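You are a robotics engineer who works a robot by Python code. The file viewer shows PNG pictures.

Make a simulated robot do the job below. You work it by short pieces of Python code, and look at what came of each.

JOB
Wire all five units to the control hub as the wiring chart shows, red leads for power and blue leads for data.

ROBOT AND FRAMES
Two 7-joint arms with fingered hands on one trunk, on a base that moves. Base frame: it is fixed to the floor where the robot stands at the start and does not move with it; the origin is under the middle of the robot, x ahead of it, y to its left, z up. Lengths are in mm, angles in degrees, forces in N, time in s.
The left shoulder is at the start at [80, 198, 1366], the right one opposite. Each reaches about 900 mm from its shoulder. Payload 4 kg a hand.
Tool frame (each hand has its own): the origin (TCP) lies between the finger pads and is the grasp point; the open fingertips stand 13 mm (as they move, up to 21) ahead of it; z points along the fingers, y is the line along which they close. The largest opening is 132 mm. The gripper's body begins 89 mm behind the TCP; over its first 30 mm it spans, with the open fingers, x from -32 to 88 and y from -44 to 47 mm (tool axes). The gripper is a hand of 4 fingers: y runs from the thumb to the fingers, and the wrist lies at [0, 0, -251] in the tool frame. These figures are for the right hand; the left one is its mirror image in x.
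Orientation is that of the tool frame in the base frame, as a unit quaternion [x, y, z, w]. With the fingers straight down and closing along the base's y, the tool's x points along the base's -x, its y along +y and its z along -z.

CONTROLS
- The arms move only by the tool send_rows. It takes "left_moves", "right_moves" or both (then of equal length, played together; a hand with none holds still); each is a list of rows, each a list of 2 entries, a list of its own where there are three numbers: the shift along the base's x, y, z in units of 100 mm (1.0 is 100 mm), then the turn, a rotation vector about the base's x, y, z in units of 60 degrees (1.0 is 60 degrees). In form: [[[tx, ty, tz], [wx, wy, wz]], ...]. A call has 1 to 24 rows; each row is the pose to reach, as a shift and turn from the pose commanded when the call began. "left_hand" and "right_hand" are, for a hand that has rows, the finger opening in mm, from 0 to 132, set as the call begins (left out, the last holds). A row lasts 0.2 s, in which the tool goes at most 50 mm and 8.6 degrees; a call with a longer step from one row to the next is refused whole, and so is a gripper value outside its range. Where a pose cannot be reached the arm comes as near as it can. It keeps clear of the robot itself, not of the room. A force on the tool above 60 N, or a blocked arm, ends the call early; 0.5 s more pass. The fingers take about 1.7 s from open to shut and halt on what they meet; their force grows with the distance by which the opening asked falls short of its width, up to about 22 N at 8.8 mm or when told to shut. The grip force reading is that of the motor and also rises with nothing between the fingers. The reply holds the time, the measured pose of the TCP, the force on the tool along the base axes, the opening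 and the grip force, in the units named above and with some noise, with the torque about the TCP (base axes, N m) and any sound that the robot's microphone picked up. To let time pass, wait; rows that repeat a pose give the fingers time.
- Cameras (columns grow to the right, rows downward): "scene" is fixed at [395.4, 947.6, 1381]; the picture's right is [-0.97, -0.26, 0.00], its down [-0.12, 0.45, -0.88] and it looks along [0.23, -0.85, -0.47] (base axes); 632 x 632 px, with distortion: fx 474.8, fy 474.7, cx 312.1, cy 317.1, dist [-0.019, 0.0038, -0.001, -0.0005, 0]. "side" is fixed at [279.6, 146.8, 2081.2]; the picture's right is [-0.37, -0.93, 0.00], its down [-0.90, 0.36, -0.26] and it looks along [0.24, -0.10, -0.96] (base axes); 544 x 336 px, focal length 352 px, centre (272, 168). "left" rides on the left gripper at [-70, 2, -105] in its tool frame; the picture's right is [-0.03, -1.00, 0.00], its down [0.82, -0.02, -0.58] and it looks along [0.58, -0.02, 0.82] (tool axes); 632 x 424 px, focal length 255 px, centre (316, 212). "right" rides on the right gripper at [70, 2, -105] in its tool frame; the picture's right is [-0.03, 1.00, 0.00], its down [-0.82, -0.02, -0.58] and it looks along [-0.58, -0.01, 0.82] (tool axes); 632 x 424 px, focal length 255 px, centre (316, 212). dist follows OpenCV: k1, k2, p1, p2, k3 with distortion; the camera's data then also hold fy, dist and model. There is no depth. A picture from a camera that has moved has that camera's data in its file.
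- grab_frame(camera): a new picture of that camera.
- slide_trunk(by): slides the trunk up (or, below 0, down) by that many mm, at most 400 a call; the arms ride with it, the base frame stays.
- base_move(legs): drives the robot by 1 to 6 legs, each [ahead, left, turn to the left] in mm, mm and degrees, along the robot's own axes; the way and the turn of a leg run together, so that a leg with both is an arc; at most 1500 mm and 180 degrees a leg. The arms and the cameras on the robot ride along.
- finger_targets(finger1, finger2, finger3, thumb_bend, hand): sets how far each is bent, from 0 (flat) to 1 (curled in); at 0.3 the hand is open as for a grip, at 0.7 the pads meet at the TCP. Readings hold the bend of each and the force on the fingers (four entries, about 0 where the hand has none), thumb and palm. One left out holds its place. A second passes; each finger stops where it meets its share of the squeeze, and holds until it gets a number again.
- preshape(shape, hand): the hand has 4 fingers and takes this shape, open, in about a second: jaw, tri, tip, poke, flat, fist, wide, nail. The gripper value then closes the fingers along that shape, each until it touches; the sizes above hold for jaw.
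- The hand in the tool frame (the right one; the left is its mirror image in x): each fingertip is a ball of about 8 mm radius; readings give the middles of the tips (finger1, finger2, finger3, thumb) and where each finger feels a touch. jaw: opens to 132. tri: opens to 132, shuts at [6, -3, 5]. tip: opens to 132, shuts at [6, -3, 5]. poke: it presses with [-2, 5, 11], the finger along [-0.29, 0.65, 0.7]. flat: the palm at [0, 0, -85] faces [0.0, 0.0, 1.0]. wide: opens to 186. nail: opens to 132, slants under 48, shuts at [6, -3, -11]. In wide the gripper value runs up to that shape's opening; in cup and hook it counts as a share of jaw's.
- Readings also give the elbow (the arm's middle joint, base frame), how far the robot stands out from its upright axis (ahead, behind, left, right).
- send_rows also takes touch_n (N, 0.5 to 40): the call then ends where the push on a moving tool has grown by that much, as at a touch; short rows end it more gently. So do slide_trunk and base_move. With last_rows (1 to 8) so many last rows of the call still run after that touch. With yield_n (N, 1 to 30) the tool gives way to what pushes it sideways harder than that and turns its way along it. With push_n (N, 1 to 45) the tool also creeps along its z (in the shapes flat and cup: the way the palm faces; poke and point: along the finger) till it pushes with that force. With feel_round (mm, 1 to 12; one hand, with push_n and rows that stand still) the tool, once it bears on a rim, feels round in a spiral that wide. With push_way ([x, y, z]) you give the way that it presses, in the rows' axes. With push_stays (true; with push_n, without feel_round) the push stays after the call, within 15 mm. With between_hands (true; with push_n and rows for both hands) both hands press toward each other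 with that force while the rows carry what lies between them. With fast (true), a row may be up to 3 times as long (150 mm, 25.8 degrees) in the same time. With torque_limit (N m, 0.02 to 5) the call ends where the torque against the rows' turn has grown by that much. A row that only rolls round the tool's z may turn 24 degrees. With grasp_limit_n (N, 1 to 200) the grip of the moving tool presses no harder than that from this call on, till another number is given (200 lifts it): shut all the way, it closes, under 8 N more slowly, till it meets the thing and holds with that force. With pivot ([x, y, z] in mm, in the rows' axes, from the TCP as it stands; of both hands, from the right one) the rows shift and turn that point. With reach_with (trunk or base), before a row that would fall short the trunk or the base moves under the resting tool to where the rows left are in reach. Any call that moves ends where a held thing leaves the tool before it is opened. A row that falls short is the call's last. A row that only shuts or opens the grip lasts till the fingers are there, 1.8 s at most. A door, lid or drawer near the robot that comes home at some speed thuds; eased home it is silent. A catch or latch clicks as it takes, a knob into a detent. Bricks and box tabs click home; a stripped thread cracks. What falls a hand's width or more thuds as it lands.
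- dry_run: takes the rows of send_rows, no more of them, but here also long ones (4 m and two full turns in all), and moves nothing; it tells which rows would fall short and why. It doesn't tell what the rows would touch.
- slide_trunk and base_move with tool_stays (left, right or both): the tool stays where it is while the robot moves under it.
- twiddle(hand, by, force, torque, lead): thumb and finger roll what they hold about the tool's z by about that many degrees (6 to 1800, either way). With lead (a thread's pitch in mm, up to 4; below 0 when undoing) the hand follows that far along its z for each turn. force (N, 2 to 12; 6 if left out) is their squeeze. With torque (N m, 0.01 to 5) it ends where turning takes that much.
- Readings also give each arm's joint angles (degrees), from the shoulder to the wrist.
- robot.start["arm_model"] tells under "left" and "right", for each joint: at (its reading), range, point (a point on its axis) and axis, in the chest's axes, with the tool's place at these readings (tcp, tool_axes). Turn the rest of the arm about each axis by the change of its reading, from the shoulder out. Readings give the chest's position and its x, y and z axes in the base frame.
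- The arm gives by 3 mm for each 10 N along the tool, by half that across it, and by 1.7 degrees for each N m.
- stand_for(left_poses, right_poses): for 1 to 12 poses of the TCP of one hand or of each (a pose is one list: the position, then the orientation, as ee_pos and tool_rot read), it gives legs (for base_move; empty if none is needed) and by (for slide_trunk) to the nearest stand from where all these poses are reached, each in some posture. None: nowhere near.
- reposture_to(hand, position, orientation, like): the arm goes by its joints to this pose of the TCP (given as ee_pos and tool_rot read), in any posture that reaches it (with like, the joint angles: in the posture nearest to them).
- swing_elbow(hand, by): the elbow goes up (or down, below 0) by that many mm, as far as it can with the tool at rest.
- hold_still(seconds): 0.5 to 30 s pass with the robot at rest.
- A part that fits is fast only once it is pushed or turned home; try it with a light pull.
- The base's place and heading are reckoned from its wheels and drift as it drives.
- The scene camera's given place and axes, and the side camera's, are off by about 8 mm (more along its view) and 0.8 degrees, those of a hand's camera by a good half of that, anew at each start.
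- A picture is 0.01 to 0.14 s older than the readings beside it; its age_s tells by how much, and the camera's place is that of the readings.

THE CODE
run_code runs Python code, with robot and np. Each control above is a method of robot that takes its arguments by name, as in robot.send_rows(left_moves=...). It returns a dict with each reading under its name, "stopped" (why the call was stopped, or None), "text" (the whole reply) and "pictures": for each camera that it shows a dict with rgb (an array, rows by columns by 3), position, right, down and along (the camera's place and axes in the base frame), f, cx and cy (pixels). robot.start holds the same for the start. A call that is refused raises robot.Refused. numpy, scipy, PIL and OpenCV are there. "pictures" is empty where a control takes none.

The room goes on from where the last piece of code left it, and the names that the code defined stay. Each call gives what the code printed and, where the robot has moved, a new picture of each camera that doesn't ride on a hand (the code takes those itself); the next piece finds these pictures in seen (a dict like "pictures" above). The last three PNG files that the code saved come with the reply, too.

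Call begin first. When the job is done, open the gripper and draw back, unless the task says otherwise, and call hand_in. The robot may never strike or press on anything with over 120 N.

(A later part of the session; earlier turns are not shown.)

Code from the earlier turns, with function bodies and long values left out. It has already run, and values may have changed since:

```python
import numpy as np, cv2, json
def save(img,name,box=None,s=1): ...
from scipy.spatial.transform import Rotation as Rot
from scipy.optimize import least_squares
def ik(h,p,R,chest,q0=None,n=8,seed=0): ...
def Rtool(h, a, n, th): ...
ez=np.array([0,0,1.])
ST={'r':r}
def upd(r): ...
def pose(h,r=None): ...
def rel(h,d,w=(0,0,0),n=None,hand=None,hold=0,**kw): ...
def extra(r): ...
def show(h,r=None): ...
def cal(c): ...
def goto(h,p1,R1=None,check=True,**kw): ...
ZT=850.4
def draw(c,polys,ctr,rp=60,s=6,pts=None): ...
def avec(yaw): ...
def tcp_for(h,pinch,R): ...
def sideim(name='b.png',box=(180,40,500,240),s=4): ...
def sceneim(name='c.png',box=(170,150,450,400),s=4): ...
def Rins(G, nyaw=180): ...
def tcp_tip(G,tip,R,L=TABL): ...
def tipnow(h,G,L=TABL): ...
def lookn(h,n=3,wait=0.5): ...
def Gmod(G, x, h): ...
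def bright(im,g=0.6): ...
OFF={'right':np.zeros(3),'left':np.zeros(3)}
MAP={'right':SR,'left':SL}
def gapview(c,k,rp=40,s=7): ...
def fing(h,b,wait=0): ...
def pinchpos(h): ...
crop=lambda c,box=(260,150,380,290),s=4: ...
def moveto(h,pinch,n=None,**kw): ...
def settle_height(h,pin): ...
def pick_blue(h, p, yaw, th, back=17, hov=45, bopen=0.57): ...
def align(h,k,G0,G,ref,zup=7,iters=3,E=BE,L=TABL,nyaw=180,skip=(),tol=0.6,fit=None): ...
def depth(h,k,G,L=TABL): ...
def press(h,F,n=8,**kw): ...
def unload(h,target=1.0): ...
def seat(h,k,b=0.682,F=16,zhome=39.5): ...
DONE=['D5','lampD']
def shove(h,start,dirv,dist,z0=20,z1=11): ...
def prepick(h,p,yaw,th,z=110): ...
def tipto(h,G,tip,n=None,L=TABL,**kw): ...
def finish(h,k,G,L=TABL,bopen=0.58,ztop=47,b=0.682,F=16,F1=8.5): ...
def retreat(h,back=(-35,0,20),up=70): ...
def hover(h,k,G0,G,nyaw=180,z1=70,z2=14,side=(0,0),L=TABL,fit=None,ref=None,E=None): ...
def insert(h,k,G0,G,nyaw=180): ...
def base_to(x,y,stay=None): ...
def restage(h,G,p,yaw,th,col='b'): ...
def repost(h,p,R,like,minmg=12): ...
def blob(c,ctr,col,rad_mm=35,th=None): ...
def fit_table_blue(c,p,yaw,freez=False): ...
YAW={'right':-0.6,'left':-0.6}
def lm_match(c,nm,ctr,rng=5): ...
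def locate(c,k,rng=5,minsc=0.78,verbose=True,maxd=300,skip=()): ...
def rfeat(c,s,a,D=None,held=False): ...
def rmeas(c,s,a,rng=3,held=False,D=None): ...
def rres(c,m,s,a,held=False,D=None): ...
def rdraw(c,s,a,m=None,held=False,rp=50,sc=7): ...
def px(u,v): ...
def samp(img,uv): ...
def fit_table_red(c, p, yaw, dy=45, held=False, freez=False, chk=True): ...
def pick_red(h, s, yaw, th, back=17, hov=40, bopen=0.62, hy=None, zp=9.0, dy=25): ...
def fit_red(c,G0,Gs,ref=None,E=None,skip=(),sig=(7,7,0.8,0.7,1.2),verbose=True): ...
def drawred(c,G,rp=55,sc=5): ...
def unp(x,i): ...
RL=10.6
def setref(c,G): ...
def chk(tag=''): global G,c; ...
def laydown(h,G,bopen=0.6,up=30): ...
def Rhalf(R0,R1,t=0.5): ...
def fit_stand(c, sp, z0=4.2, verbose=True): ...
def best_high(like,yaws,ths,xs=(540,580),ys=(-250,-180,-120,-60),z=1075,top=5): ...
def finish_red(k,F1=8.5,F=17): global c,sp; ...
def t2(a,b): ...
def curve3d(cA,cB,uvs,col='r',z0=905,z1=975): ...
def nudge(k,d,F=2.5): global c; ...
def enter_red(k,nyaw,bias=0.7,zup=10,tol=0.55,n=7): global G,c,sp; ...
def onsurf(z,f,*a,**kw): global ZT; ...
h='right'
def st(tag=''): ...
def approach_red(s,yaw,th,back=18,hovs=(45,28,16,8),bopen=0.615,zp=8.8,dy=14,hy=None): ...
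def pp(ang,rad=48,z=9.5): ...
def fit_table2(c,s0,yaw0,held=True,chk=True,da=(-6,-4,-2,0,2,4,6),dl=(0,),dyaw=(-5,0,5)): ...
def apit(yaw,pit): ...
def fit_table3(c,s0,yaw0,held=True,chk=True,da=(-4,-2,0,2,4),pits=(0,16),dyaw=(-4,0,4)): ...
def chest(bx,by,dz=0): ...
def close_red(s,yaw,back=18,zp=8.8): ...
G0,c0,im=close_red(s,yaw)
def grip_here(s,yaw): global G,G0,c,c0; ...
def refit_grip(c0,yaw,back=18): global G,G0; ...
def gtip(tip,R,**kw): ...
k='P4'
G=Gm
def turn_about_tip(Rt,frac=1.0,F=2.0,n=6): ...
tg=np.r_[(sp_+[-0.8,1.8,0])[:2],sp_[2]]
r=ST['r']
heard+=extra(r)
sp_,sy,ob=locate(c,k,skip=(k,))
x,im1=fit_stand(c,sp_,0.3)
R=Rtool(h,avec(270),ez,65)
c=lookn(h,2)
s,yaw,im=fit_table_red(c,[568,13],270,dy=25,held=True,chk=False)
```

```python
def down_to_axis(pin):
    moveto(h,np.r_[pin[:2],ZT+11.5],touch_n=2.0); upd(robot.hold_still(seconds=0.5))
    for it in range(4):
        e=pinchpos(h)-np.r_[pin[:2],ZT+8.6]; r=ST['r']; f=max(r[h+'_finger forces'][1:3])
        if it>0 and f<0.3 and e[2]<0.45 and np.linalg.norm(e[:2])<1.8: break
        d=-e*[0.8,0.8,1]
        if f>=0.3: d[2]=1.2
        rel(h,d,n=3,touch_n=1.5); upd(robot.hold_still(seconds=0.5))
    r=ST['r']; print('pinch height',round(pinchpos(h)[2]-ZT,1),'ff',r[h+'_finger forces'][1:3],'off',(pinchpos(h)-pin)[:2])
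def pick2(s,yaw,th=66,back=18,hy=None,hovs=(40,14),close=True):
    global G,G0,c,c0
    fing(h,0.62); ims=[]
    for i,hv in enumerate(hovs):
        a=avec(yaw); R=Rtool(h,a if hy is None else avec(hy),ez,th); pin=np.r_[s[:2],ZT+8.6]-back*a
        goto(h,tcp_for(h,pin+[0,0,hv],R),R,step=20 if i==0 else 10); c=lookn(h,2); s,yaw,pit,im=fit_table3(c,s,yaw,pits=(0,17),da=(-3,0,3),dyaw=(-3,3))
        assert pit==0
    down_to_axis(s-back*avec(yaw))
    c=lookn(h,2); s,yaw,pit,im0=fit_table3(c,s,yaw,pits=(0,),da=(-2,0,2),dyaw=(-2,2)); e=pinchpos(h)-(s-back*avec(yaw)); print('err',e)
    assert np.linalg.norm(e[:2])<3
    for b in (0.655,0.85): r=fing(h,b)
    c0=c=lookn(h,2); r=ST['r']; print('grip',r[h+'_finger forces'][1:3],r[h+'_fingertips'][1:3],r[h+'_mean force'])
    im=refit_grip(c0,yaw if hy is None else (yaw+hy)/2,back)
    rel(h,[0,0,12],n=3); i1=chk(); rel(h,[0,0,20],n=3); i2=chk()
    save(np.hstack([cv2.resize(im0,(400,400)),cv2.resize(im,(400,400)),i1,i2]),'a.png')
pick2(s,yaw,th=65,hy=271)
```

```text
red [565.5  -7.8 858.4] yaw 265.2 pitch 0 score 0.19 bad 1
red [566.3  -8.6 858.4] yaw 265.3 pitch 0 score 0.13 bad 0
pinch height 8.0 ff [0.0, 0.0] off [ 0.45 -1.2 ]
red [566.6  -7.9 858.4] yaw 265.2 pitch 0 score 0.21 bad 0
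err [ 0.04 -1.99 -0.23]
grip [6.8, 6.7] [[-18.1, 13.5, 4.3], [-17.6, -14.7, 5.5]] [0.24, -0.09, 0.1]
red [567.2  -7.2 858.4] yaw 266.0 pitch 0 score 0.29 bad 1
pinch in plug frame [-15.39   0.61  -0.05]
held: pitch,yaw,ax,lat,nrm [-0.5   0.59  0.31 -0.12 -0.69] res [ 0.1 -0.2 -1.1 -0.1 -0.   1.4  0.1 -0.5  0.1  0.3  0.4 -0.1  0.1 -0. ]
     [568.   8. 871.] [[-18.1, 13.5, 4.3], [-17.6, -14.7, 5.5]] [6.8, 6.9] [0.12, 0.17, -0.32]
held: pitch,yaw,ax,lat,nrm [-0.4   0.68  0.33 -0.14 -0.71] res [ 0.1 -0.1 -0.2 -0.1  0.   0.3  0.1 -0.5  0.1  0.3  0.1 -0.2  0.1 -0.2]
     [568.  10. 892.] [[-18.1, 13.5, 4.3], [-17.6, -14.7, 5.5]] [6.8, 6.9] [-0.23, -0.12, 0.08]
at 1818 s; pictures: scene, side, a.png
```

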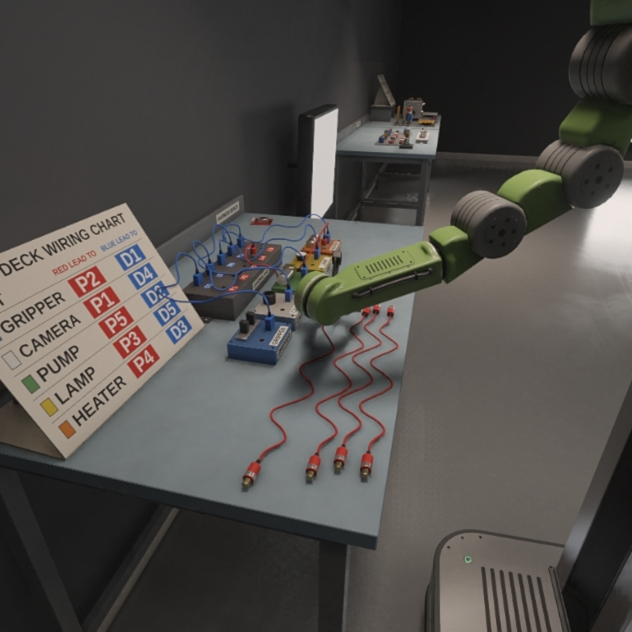

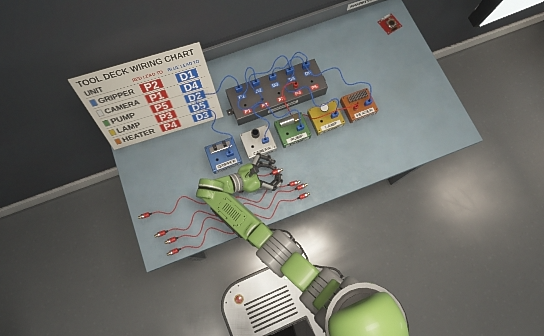

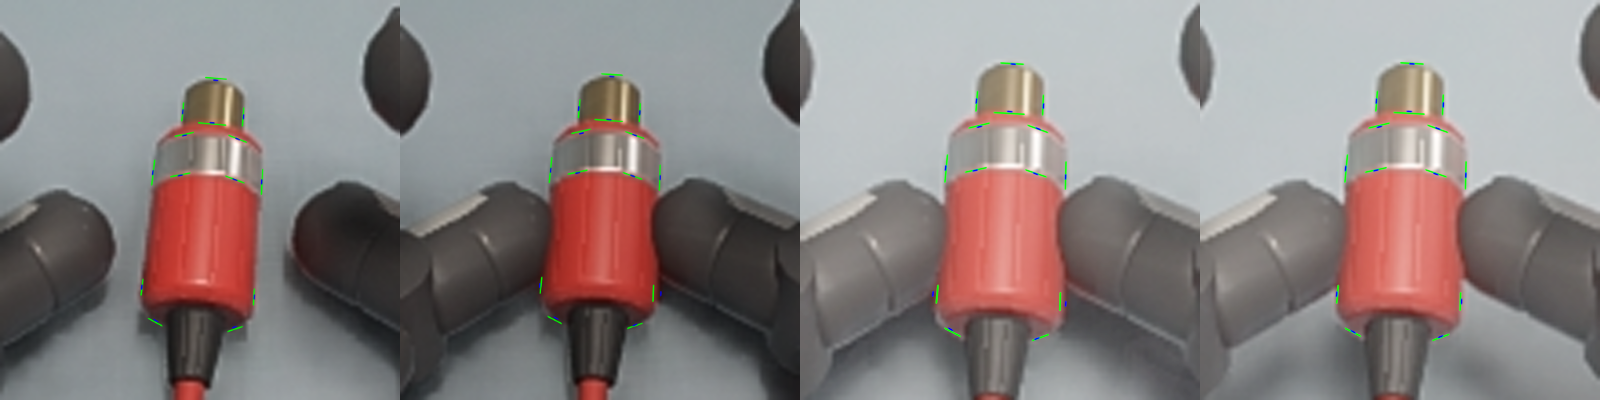

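```python
k='lampP'; Rn=Rins(G,148); sp=MAP[h][k]+OFF[h]; print(sp)
ch=np.array(ST['r']['chest position']); bx0,by0,_=ST['r']['robot x, y, heading']
for bx,by in [(55,20),(55,-100),(110,20),(110,-100)]:
    print(bx,by,ik(h,tcp_tip(G,sp+[0,0,10],Rn,RL),Rn,chest(bx,by),q0=np.array([-18,2,62,40,19,-99,-32.]),n=1)[0])
rel(h,[5,0,10]); base_to(55,40); i1=chk()
R0=pose(h)[1]; dR=Rot.from_matrix(Rn@R0.T).as_rotvec(); print(np.degrees(dR)); Rm=Rot.from_rotvec(dR*0.5).as_matrix()@R0
gtip([575,-215,915],Rm,step=15,astep=5); i2=chk()
gtip([590,-215,940],Rn,step=15,astep=5); i3=chk(); show(h)
save(bright(c['rgb']),'a.png',s=1.5); sceneim('c.png',(220,130,460,500),3)
```

```text
[ 679.59 -222.81  885.64]
55 20 (np.float64(0.0), 33, array([ -4.,  -6.,  62.,  42.,  12., -96., -26.]))
55 -100 (np.float64(0.0), 36, array([ -19.,    1.,   58.,   38.,   10., -101.,   -9.]))
110 20 (np.float64(0.0), 31, array([  -4.,  -19.,   64.,   57.,   14., -101.,  -24.]))
110 -100 (np.float64(0.0), 29, array([ -21.,  -14.,   66.,   47.,   11., -105.,   -6.]))
base [56.7, 38.5, -0.3] None ['stops so far: 1']
held: pitch,yaw,ax,lat,nrm [-0.42  0.72  0.36 -0.12 -0.73] res [ 0.  -0.1 -0.2 -0.1 -0.   0.4  0.1 -0.5  0.2  0.1  0.2 -0.2  0.1 -0.1]
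     [ 574. -186.  901.] [[-18.1, 13.5, 4.3], [-17.6, -14.7, 5.5]] [6.8, 6.8] [-0.15, -0.01, 0.16]
[ 47.74 -92.39 -89.96]
tip [ 574.8 -213.4  914.5] ff [0.1, 7.0, 6.8, 0.0] F [0.3, 0.0, 0.3] None
held: pitch,yaw,ax,lat,nrm [ 1.28  2.3   0.46 -0.17 -1.07] res [-0.   0.  -0.   0.8  0.4 -0.1  0.2 -0.5  0.5 -0.   0.1 -0.2  0.2 -0.1]
     [ 587. -198.  932.] [[-18.1, 13.5, 4.3], [-17.6, -14.7, 5.5]] [6.9, 6.8] [0.47, 0.05, -0.26]
tip [ 589.  -215.3  941.8] ff [0.1, 6.9, 6.7, 0.0] F [0.0, 0.9, -0.5] None
held: pitch,yaw,ax,lat,nrm [ 5.27  3.48  0.11 -0.22 -0.2 ] res [-0.3 -0.6  0.   0.3  0.3 -0.   1.7  0.   0.2 -0.2  0.  -0.1  0.1 -0.1]
     [ 589. -215.  968.] [[-18.1, 13.5, 4.3], [-17.6, -14.7, 5.5]] [6.8, 6.8] [0.15, 0.57, -0.49]
right [573.7, -204.9, 964.8] F [1.0, 0.0, -1.2] open 38.5 ff [0.0, 6.8, 6.8, 0.0, 0.0, 0.1] q [-3.1, -31.1, 74.9, 64.1, 17.2, -108.2, -23.7] elb [192.2, -153.4, 1130.7] ['stops so far: 1']
at 1829 s; pictures: scene, side, a.png, c.png
```

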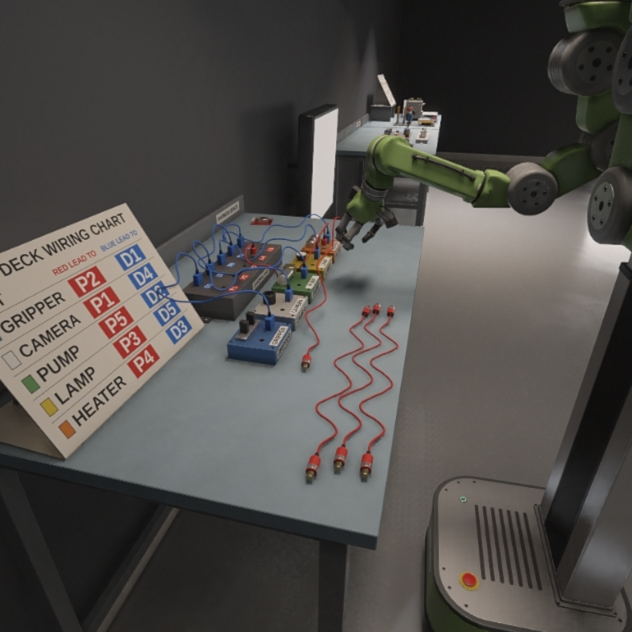

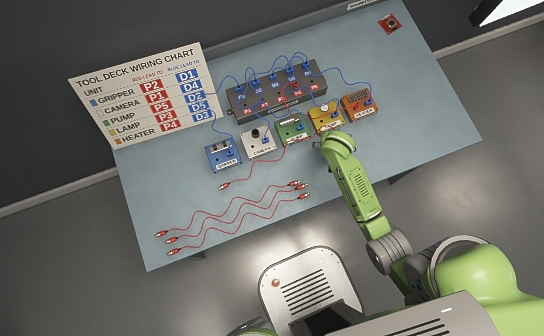

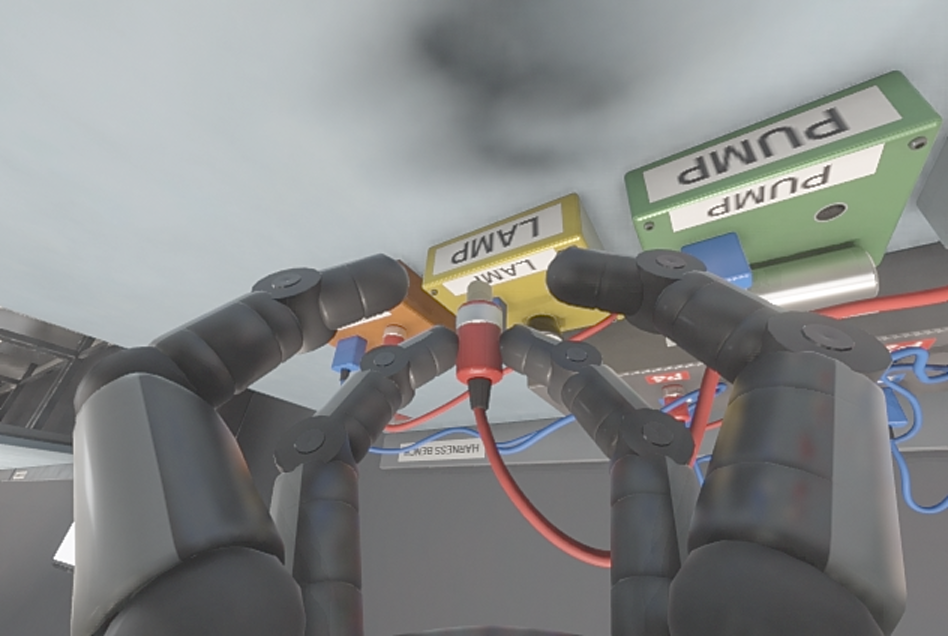

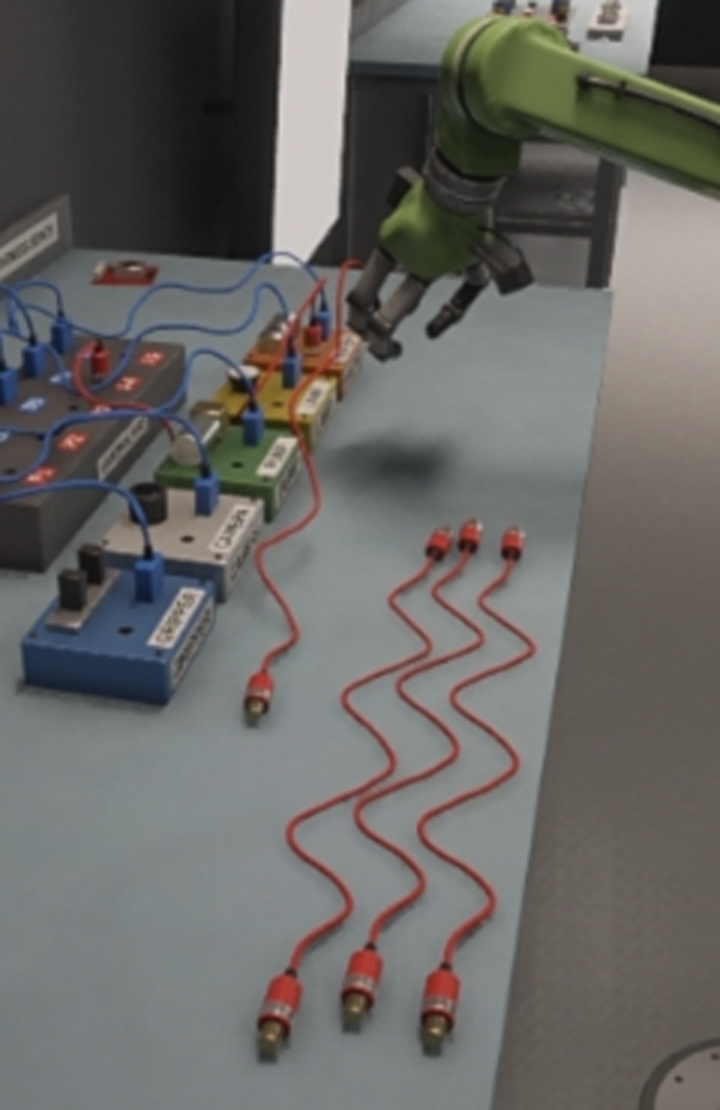

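```python
G1=Gmod(G0,np.array([-0.4,0.7,0.35,-0.13,-0.72,0]),h)
def fit_held(c,Gs=None,verbose=True,sig=(8,8,0.2,0.5,0.25),pits=(-8,-4,0,4,8)):
    best=None; W=lambda G:(c['tp']+c['tR']@G[0],c['tR']@G[1][:,0])
    for p0 in pits:
        x=np.array([p0,0,0,0,0.]); 
        for it in range(3):
            m=rmeas(c,*W(Gmod(G1,np.r_[x,0],h)),rng=3 if it<1 else 2,held=True)
            def f(x):
                e=rres(c,m,*W(Gmod(G1,np.r_[x,0],h)),True)
                return np.r_[[e[k]/0.25*min(1,m[k][2]/0.12) for k in e],x/np.array(sig)]
            o=least_squares(f,x,loss='cauchy',f_scale=1.5); x=o.x
        e=np.abs(np.array(list(rres(c,m,*W(Gmod(G1,np.r_[x,0],h)),True).values()))); sc=np.minimum(e,0.8).mean()
        if verbose>1: print('   ',p0,x.round(2),round(sc,2))
        if best is None or sc<best[0]: best=(sc,x,m,e)
    sc,x,m,e=best; c['m']=m
    if verbose: print('held',x.round(2),'score',round(sc,2),e.round(1))
    return Gmod(G1,np.r_[x,0],h),x
G,x=fit_held(c,verbose=2); save(np.hstack([cv2.resize(i1,(500,500)),drawred(c,G,50,5)]),'a.png',s=1.5); print(list(c['m'].keys()))
```

```text
-8 [ 4.59  2.8  -0.05 -0.08  0.03] 0.25
    -4 [ 4.61  2.8  -0.05 -0.08  0.03] 0.25
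    0 [ 1.79  2.84  0.   -0.06  0.02] 0.27
    4 [ 1.77  2.84  0.   -0.06  0.02] 0.27
    8 [ 5.45  2.37 -0.06 -0.11  0.06] 0.27
held [ 4.59  2.8  -0.05 -0.08  0.03] score 0.25 [0.2 0.6 0.  0.3 0.4 0.  1.3 0.1 0.3 0.3 0.  0.1 0.2 0. ]
['barl', 'ringl', 'backl', 'barr', 'ringr', 'backr', 'tip', 'sh', 'g2l', 'g1l', 'rearl', 'g2r', 'g1r', 'rearr']
at 1829 s; pictures: a.png
```

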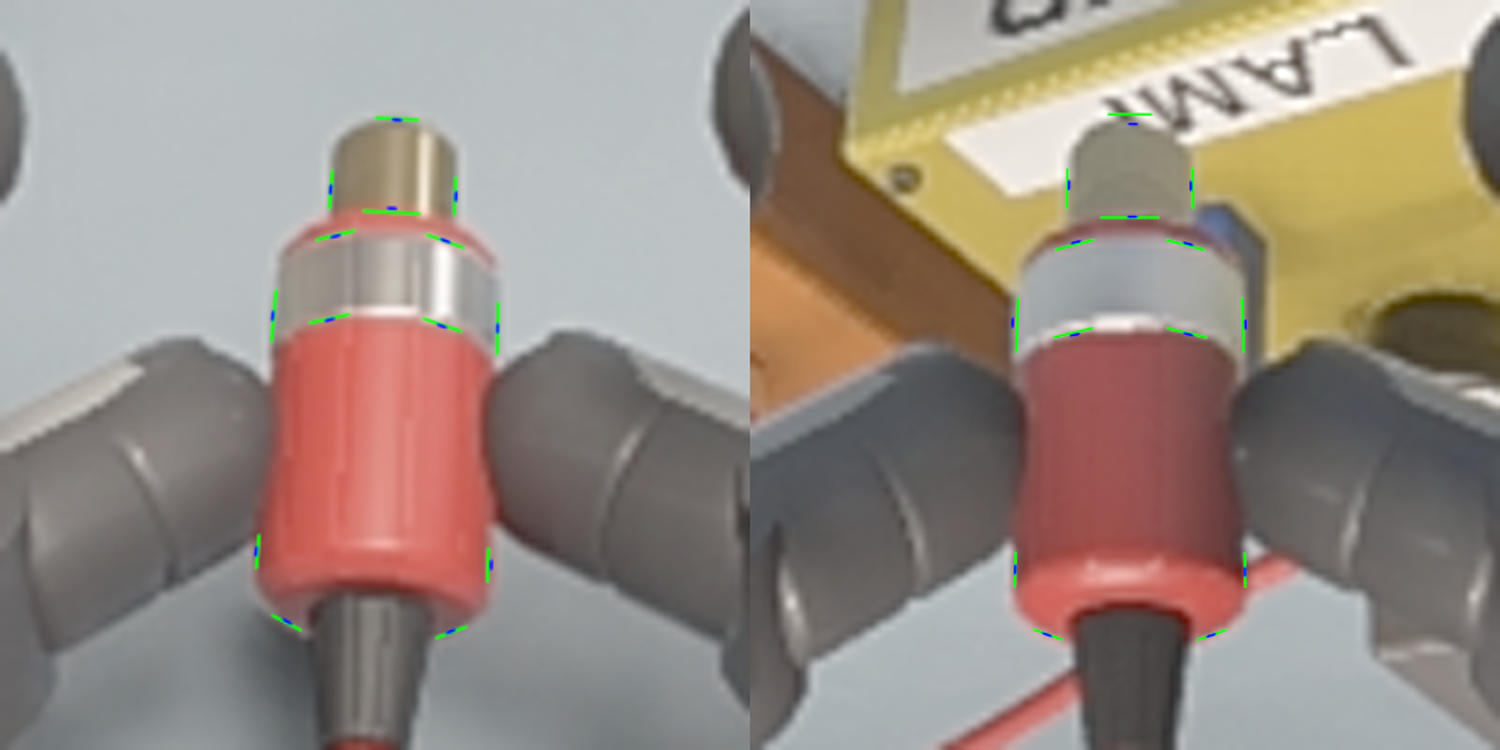

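```python
Rn=Rins(G,148)
gtip(sp+[-35,8,50],Rn,step=12,touch_n=3)
gtip(sp+[0,0,28],Rn,step=10,touch_n=3); c=lookn(h,2); G,x=fit_held(c); sp_,sy,ob=locate(c,k,rng=8); print(sp_)
save(bright(c['rgb']),'a.png',s=1.5); save(drawred(c,G,50,5),'b.png'); sceneim('c.png',(250,170,400,390),4)
```

```text
tip [ 645.4 -215.3  936. ] ff [0.0, 6.9, 6.7, 0.0] F [-0.5, 0.1, -0.2] None
tip [ 679.7 -222.9  912.3] ff [0.0, 6.9, 6.9, 0.1] F [0.5, -0.1, -0.1] None
held [ 3.31  2.45 -0.13 -0.14  0.07] score 0.29 [0.8 0.1 0.  0.2 1.9 0.1 0.1 0.3 0.3 0.5 0.1 0.1 0.4 0.3]
sock lampP off [ -3.92 -17.59  -0.5   -1.95] lampP:0.96 lampL1:0.89 heatL1:0.92 LP4:0.89 res 1.0
[ 679.75 -220.29  885.66]
at 1835 s; pictures: scene, side, a.png, b.png, c.png
```

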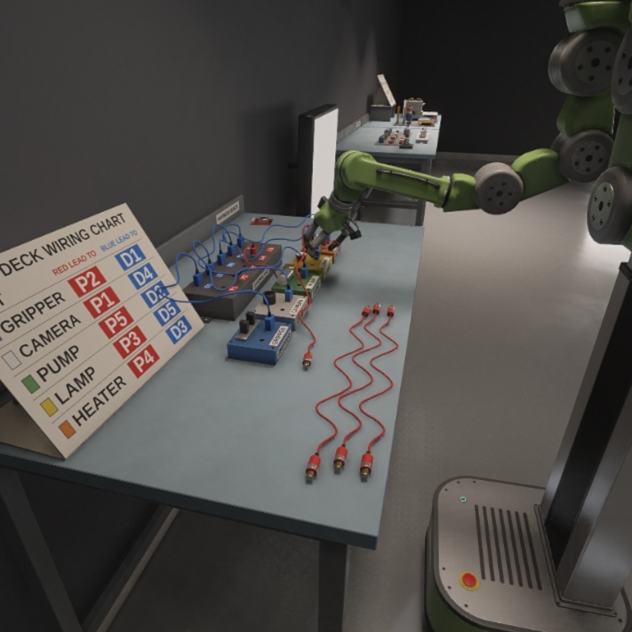

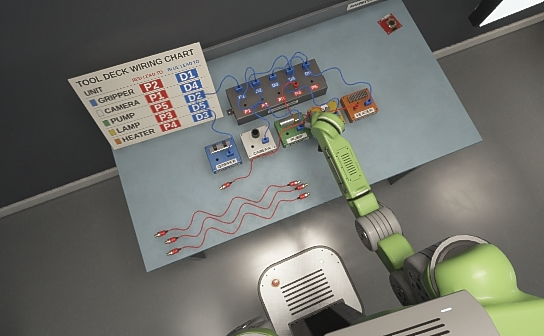

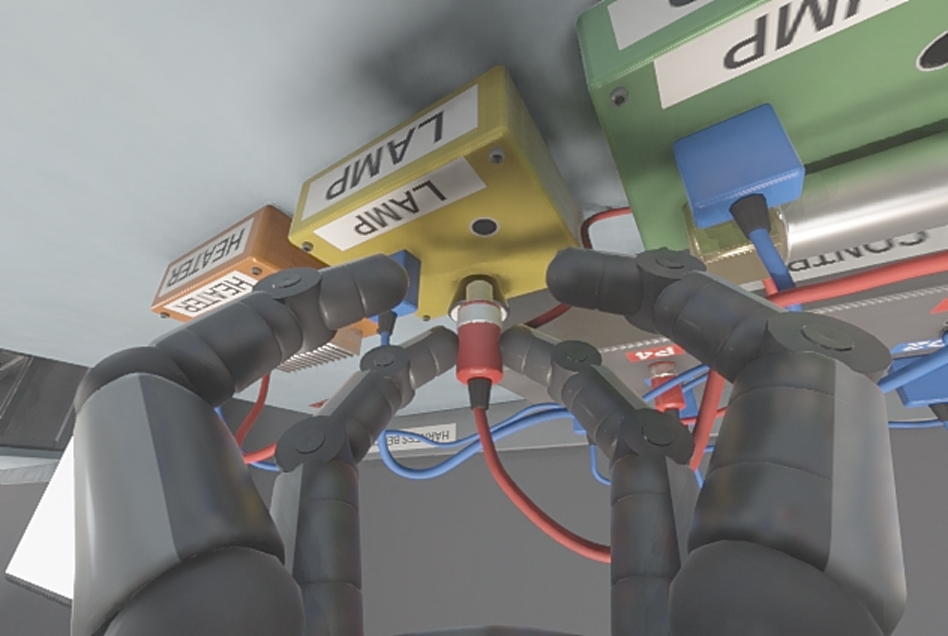

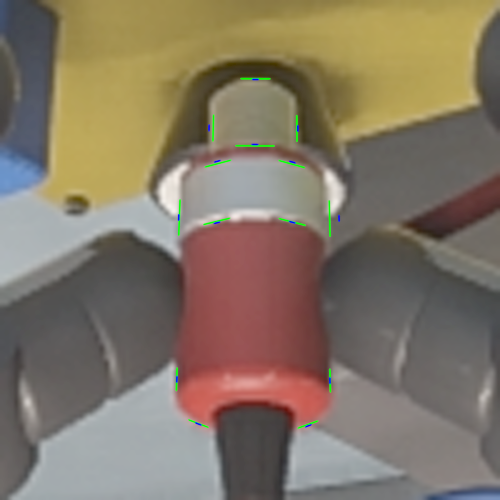

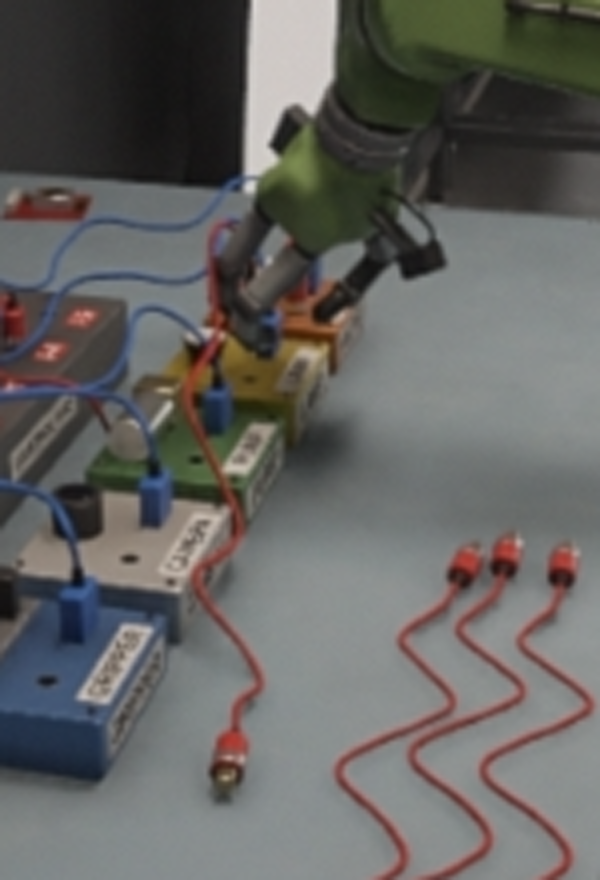

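```python
def enter2(k,nyaw,bias=0.4,zup=9,tol=0.55,n=7,refit=True,F=4):
    global G,c,sp
    xs=[]
    for it in range(n):
        c=lookn(h,2)
        if refit:
            G_,x=fit_held(c,verbose=False); xs.append(x); G=Gmod(G1,np.r_[np.median(xs,0),0],h)
        sp_,sy,ob=locate(c,k,minsc=0.7,verbose=False); nm=[o[0] for o in ob]
        if len(ob): sp=sp_; OFF[h]=sp-MAP[h][k]
        tg=sp+bias*avec(nyaw); e=tipnow(h,G,RL)-tg; ax=pose(h)[1]@G[1][:,0]
        print('  err',e.round(1),'lean',np.degrees(ax[:2]).round(1),xs[-1][:2].round(1) if xs else '',nm)
        if it==n-1 or (np.linalg.norm(e[:2])<tol and e[2]<zup+3 and k in nm): break
        d=-e+[0,0,zup]
        if np.linalg.norm(e[:2])<3: d[:2]*=0.8
        if abs(d[2])<1.5: d[2]=0
        rel(h,d,n=max(2,int(np.linalg.norm(d)/8)+1))
    im1=drawred(c,G,50,5)
    if np.linalg.norm(e[:2])>1.2: print('NOT ALIGNED'); save(im1,'b.png'); return None
    press(h,F,n=14); e,c,sp_=depth(h,k,G,RL); save(np.hstack([im1,drawred(c,G,50,5)]),'b.png'); return e
sp=sp_; OFF[h]=sp-MAP[h][k]; YAW[h]=sy
e=enter2(k,148)
```

```text
err [ 1.2 -3.  27. ] lean [ 1.1 -0.2] [3.3 2.4] ['lampP', 'lampL1', 'heatL1', 'LP4']
  err [-0.1 -0.2  8.5] lean [ 1.3 -0.5] [2.8 2.9] ['lampP', 'pumpL1', 'LP4']
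  press 4 None ['stops so far: 1']
  tip-sock [ 0.73 -2.1  -2.5 ] F [-0.28, 0.39, 2.76] ff [0.1, 7.6, 7.2, 0.1, 0.0, 0.1] n 0
at 1840 s; pictures: scene, side, b.png
```

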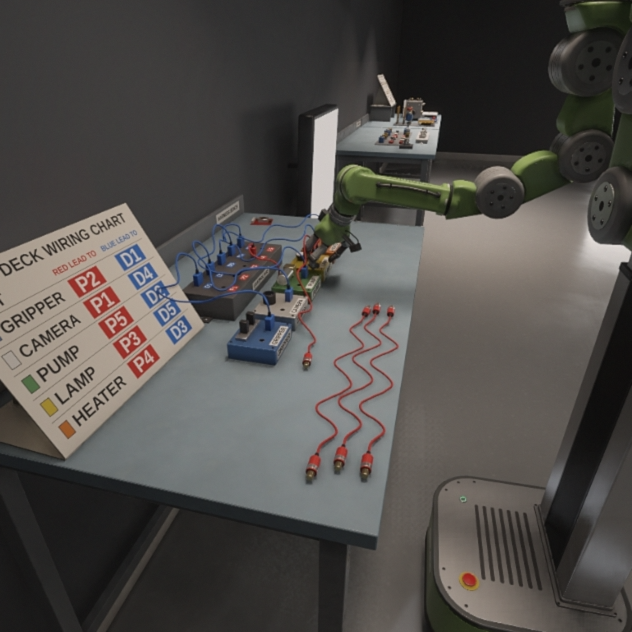

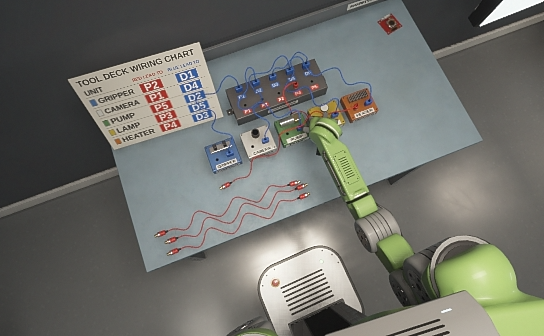

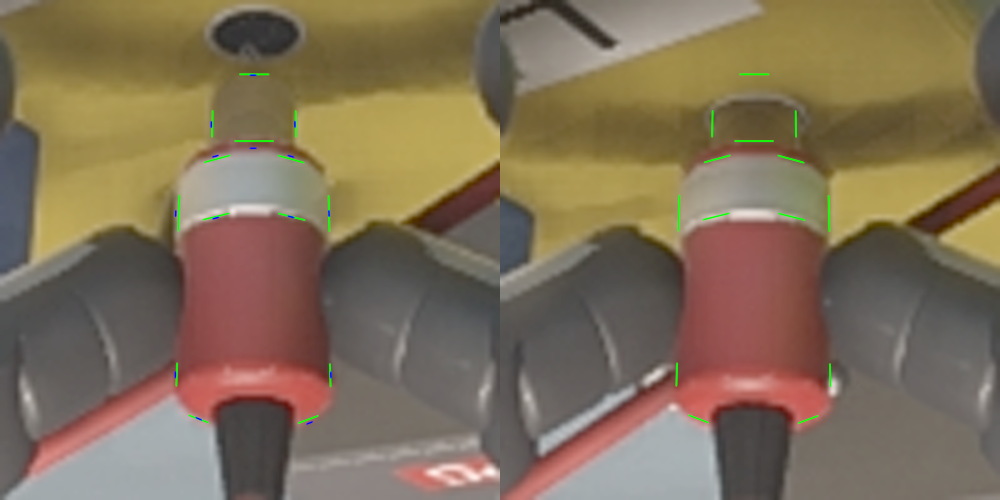

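```python
def push_in(k,F1=9):
    global c
    press(h,F1,n=8); e,c,sp_=depth(h,k,G,RL); return e,drawred(c,G,55,3)
def top_press(k,F=17,zc=46):
    global c,sp
    c=lookn(h,2); sp_,sy,ob=locate(c,k,skip=(k,),verbose=False); x,im0=fit_stand(c,sp_); ims=[cv2.resize(im0,(330,330))]; print('  stand',x-sp_)
    if not (1.5<x[2]-sp_[2]<7.5) or np.linalg.norm((x-sp_)[:2])>4.5: save(im0,'a.png'); raise RuntimeError('plug not standing as expected')
    tg=np.r_[x[:2],sp[2]]
    for it in range(2):
        e=pinchpos(h)-tg; print('  over top',e)
        if np.linalg.norm(e[:2])<1.3: break
        rel(h,-e*[0.8,0.8,0]); upd(robot.hold_still(seconds=0.5))
    r=fing(h,0.695,0.5); heard=[]
    r=press(h,5,n=12); heard+=extra(r); print('  pinch',pinchpos(h)-tg); r=press(h,F,n=10); heard+=extra(r); c=lookn(h,2); r=ST['r']; heard+=extra(r)
    print('  pinch',pinchpos(h)-tg,r[h+'_finger forces'],r[h+'_mean force']); ims.append(bright(draw(c,[],x+[0,0,12],55,3)))
    ok=any('snap' in t for t in heard)
    unload(h); fing(h,0.61,0.5); rel(h,[0,0,3]); c=lookn(h,2); x,im=fit_stand(c,sp_,0.3); ims.append(cv2.resize(im,(330,330))); save(np.hstack(ims),'a.png')
    if ok: DONE.append(k)
    print('seated',ok); return ok
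e,im=push_in(k); save(im,'b.png',s=2)
if e[2]<-5:
    unload(h); fing(h,0.66); fing(h,0.62,0.5); moveto(h,sp+[0,0,46],touch_n=2); top_press(k)
sceneim('c.png',(250,170,400,390),4)
```

```text
press 9 None ['stops so far: 1']
  tip-sock [ 1.34 -0.38 -7.6 ] F [-0.37, 0.5, 8.17] ff [0.0, 8.8, 8.8, 0.0, 0.0, 0.0] n 2
  standing [-0.4  1.   4.7] res [-0.  -1.9 -0.1  0.5 -0.6  0.5 -0.3  0.1 -0.2  0.   1.2]
  stand [-0.37  0.95  4.71]
  over top [ 0.3  -0.14 46.13]
  press 5 None ['stops so far: 1']
  pinch [-0.26 -1.06 38.7 ]
  press 17 None ['heard: snap', 'stops so far: 1']
  pinch [-0.25 -1.37 31.76] [0.1, 3.5, 14.1, 0.0, 0.0, 0.0] [-0.61, -3.8, 16.22]
  standing [-3.5  0.7  2.7] res [ 1.4 -1.2 -0.1 -0.6 -0.2  0.5 -0.   0.  -0.   0.6  0.2]
seated True
at 1866 s; pictures: scene, side, b.png, a.png, c.png
```

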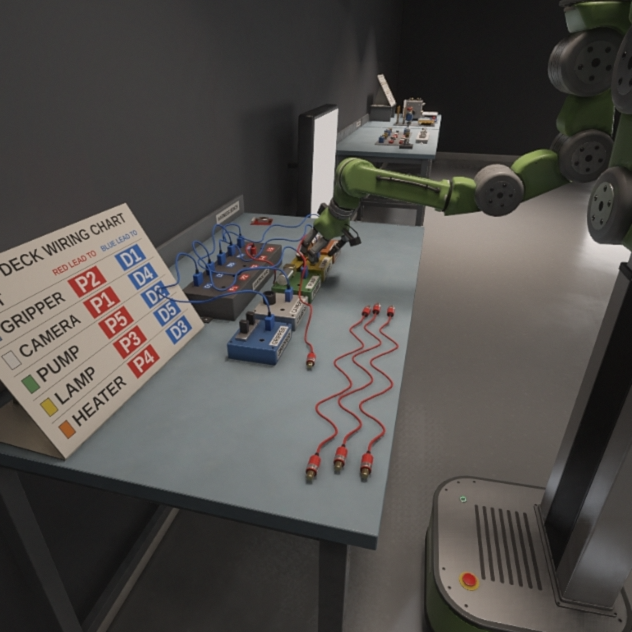

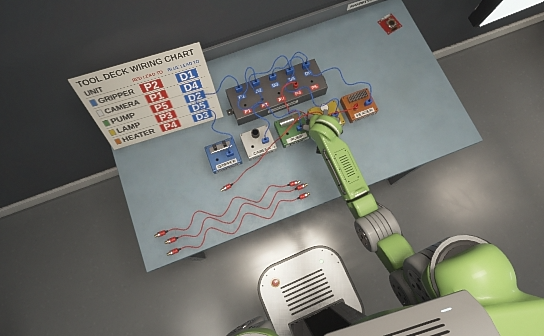

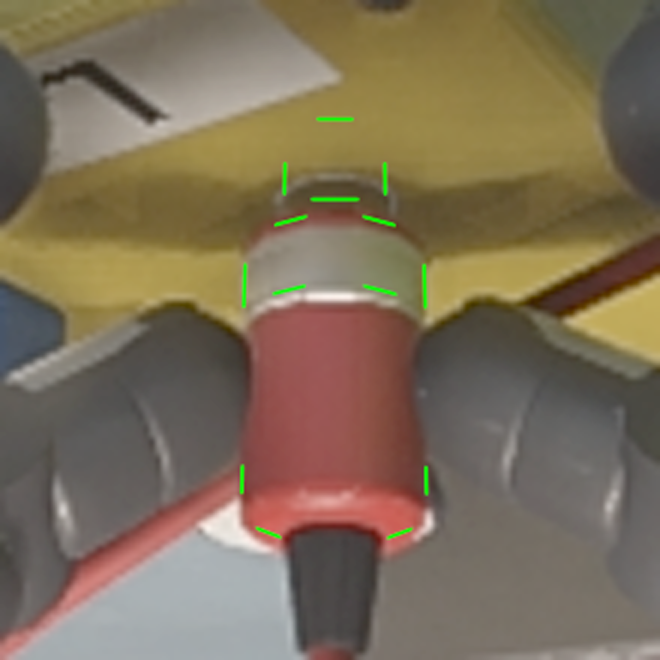

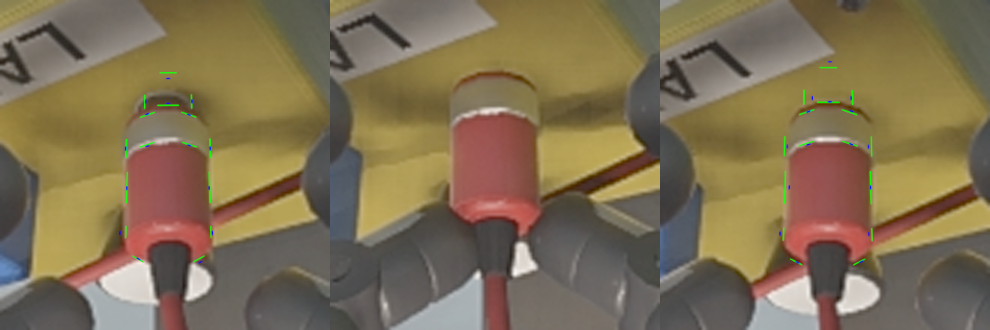

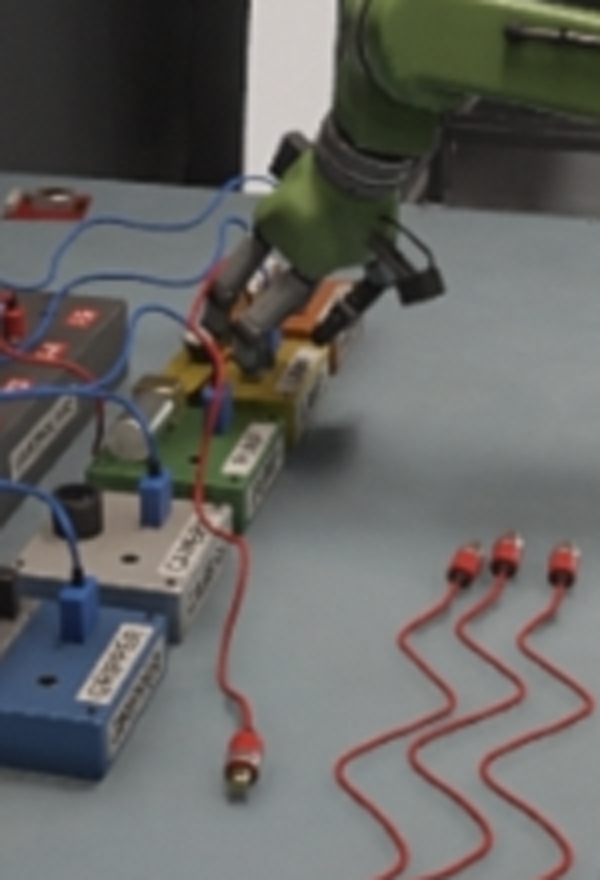

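```python
rel(h,14*avec(160)+[0,0,8],n=4,touch_n=2); rel(h,[-75,-15,10],n=8,touch_n=2); st(); sceneim('c.png',(250,170,400,390),4)
c=lookn(h,2); save(bright(c['rgb']),'a.png',s=1.5); sideim('b.png',(200,70,400,220),6)
```

```text
[ 575. -221.  939.] ff [0.0, 0.0, 0.0, 0.0] F None None
at 1871 s; pictures: scene, side, c.png, a.png, b.png
```

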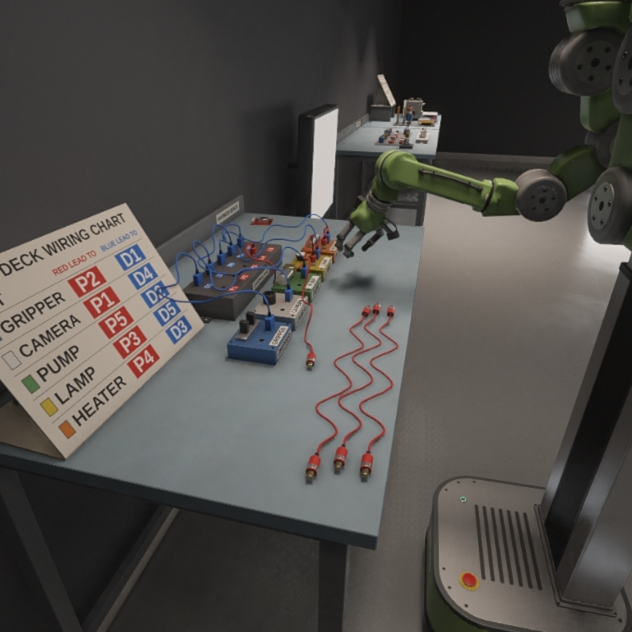

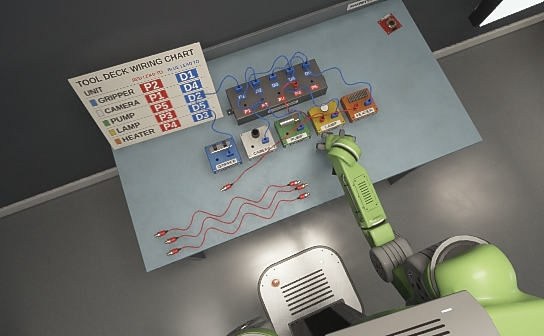

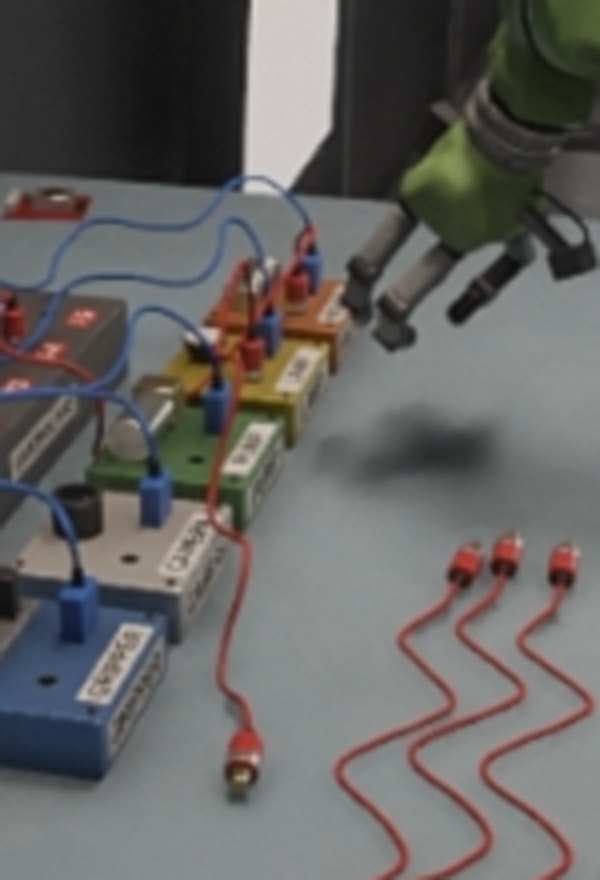

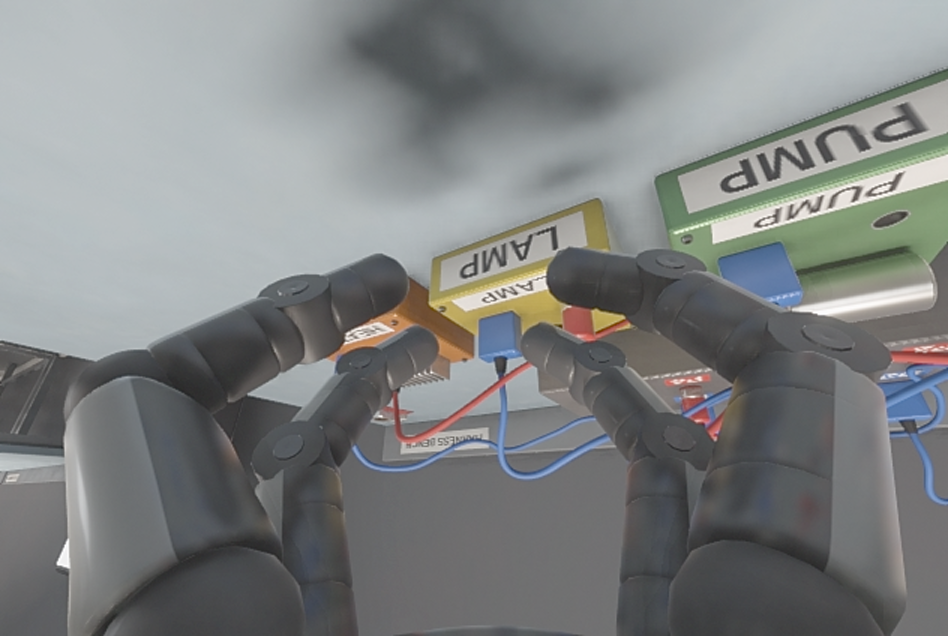

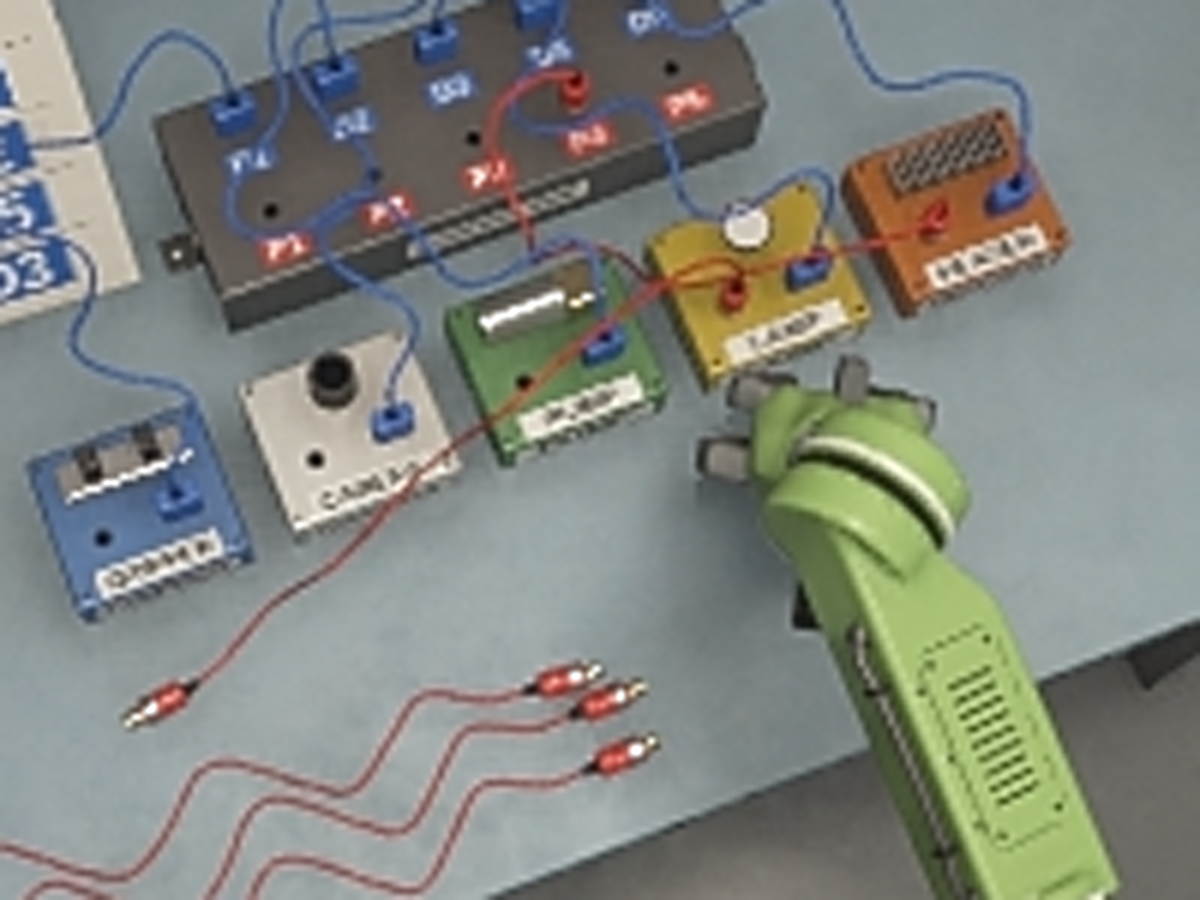

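```python
R=Rtool(h,avec(120),ez,0); goto(h,tcp_for(h,[555,-150,1000],R),R)
base_to(55,200)
R=Rtool(h,avec(92),ez,40); goto(h,tcp_for(h,[560,170,975],R),R); c1=lookn(h,2)
goto(h,tcp_for(h,[520,170,975],R),R); c2=lookn(h,2); show(h)
save(np.vstack([bright(c1['rgb']),bright(c2['rgb'])]),'a.png',s=2)
```

```text
base [53.8, 201.5, -0.3] None ['stops so far: 1']
right [520.4, 181.3, 990.8] F [-0.4, 0.1, -0.4] open 38.1 ff [0.0, 0.0, 0.0, 0.1, 0.1, 0.0] q [-2.1, -28.7, 89.0, 39.8, 81.6, -120.3, 47.5] elb [214.2, 5.7, 1163.1] ['stops so far: 1']
at 1879 s; pictures: scene, side, a.png
```

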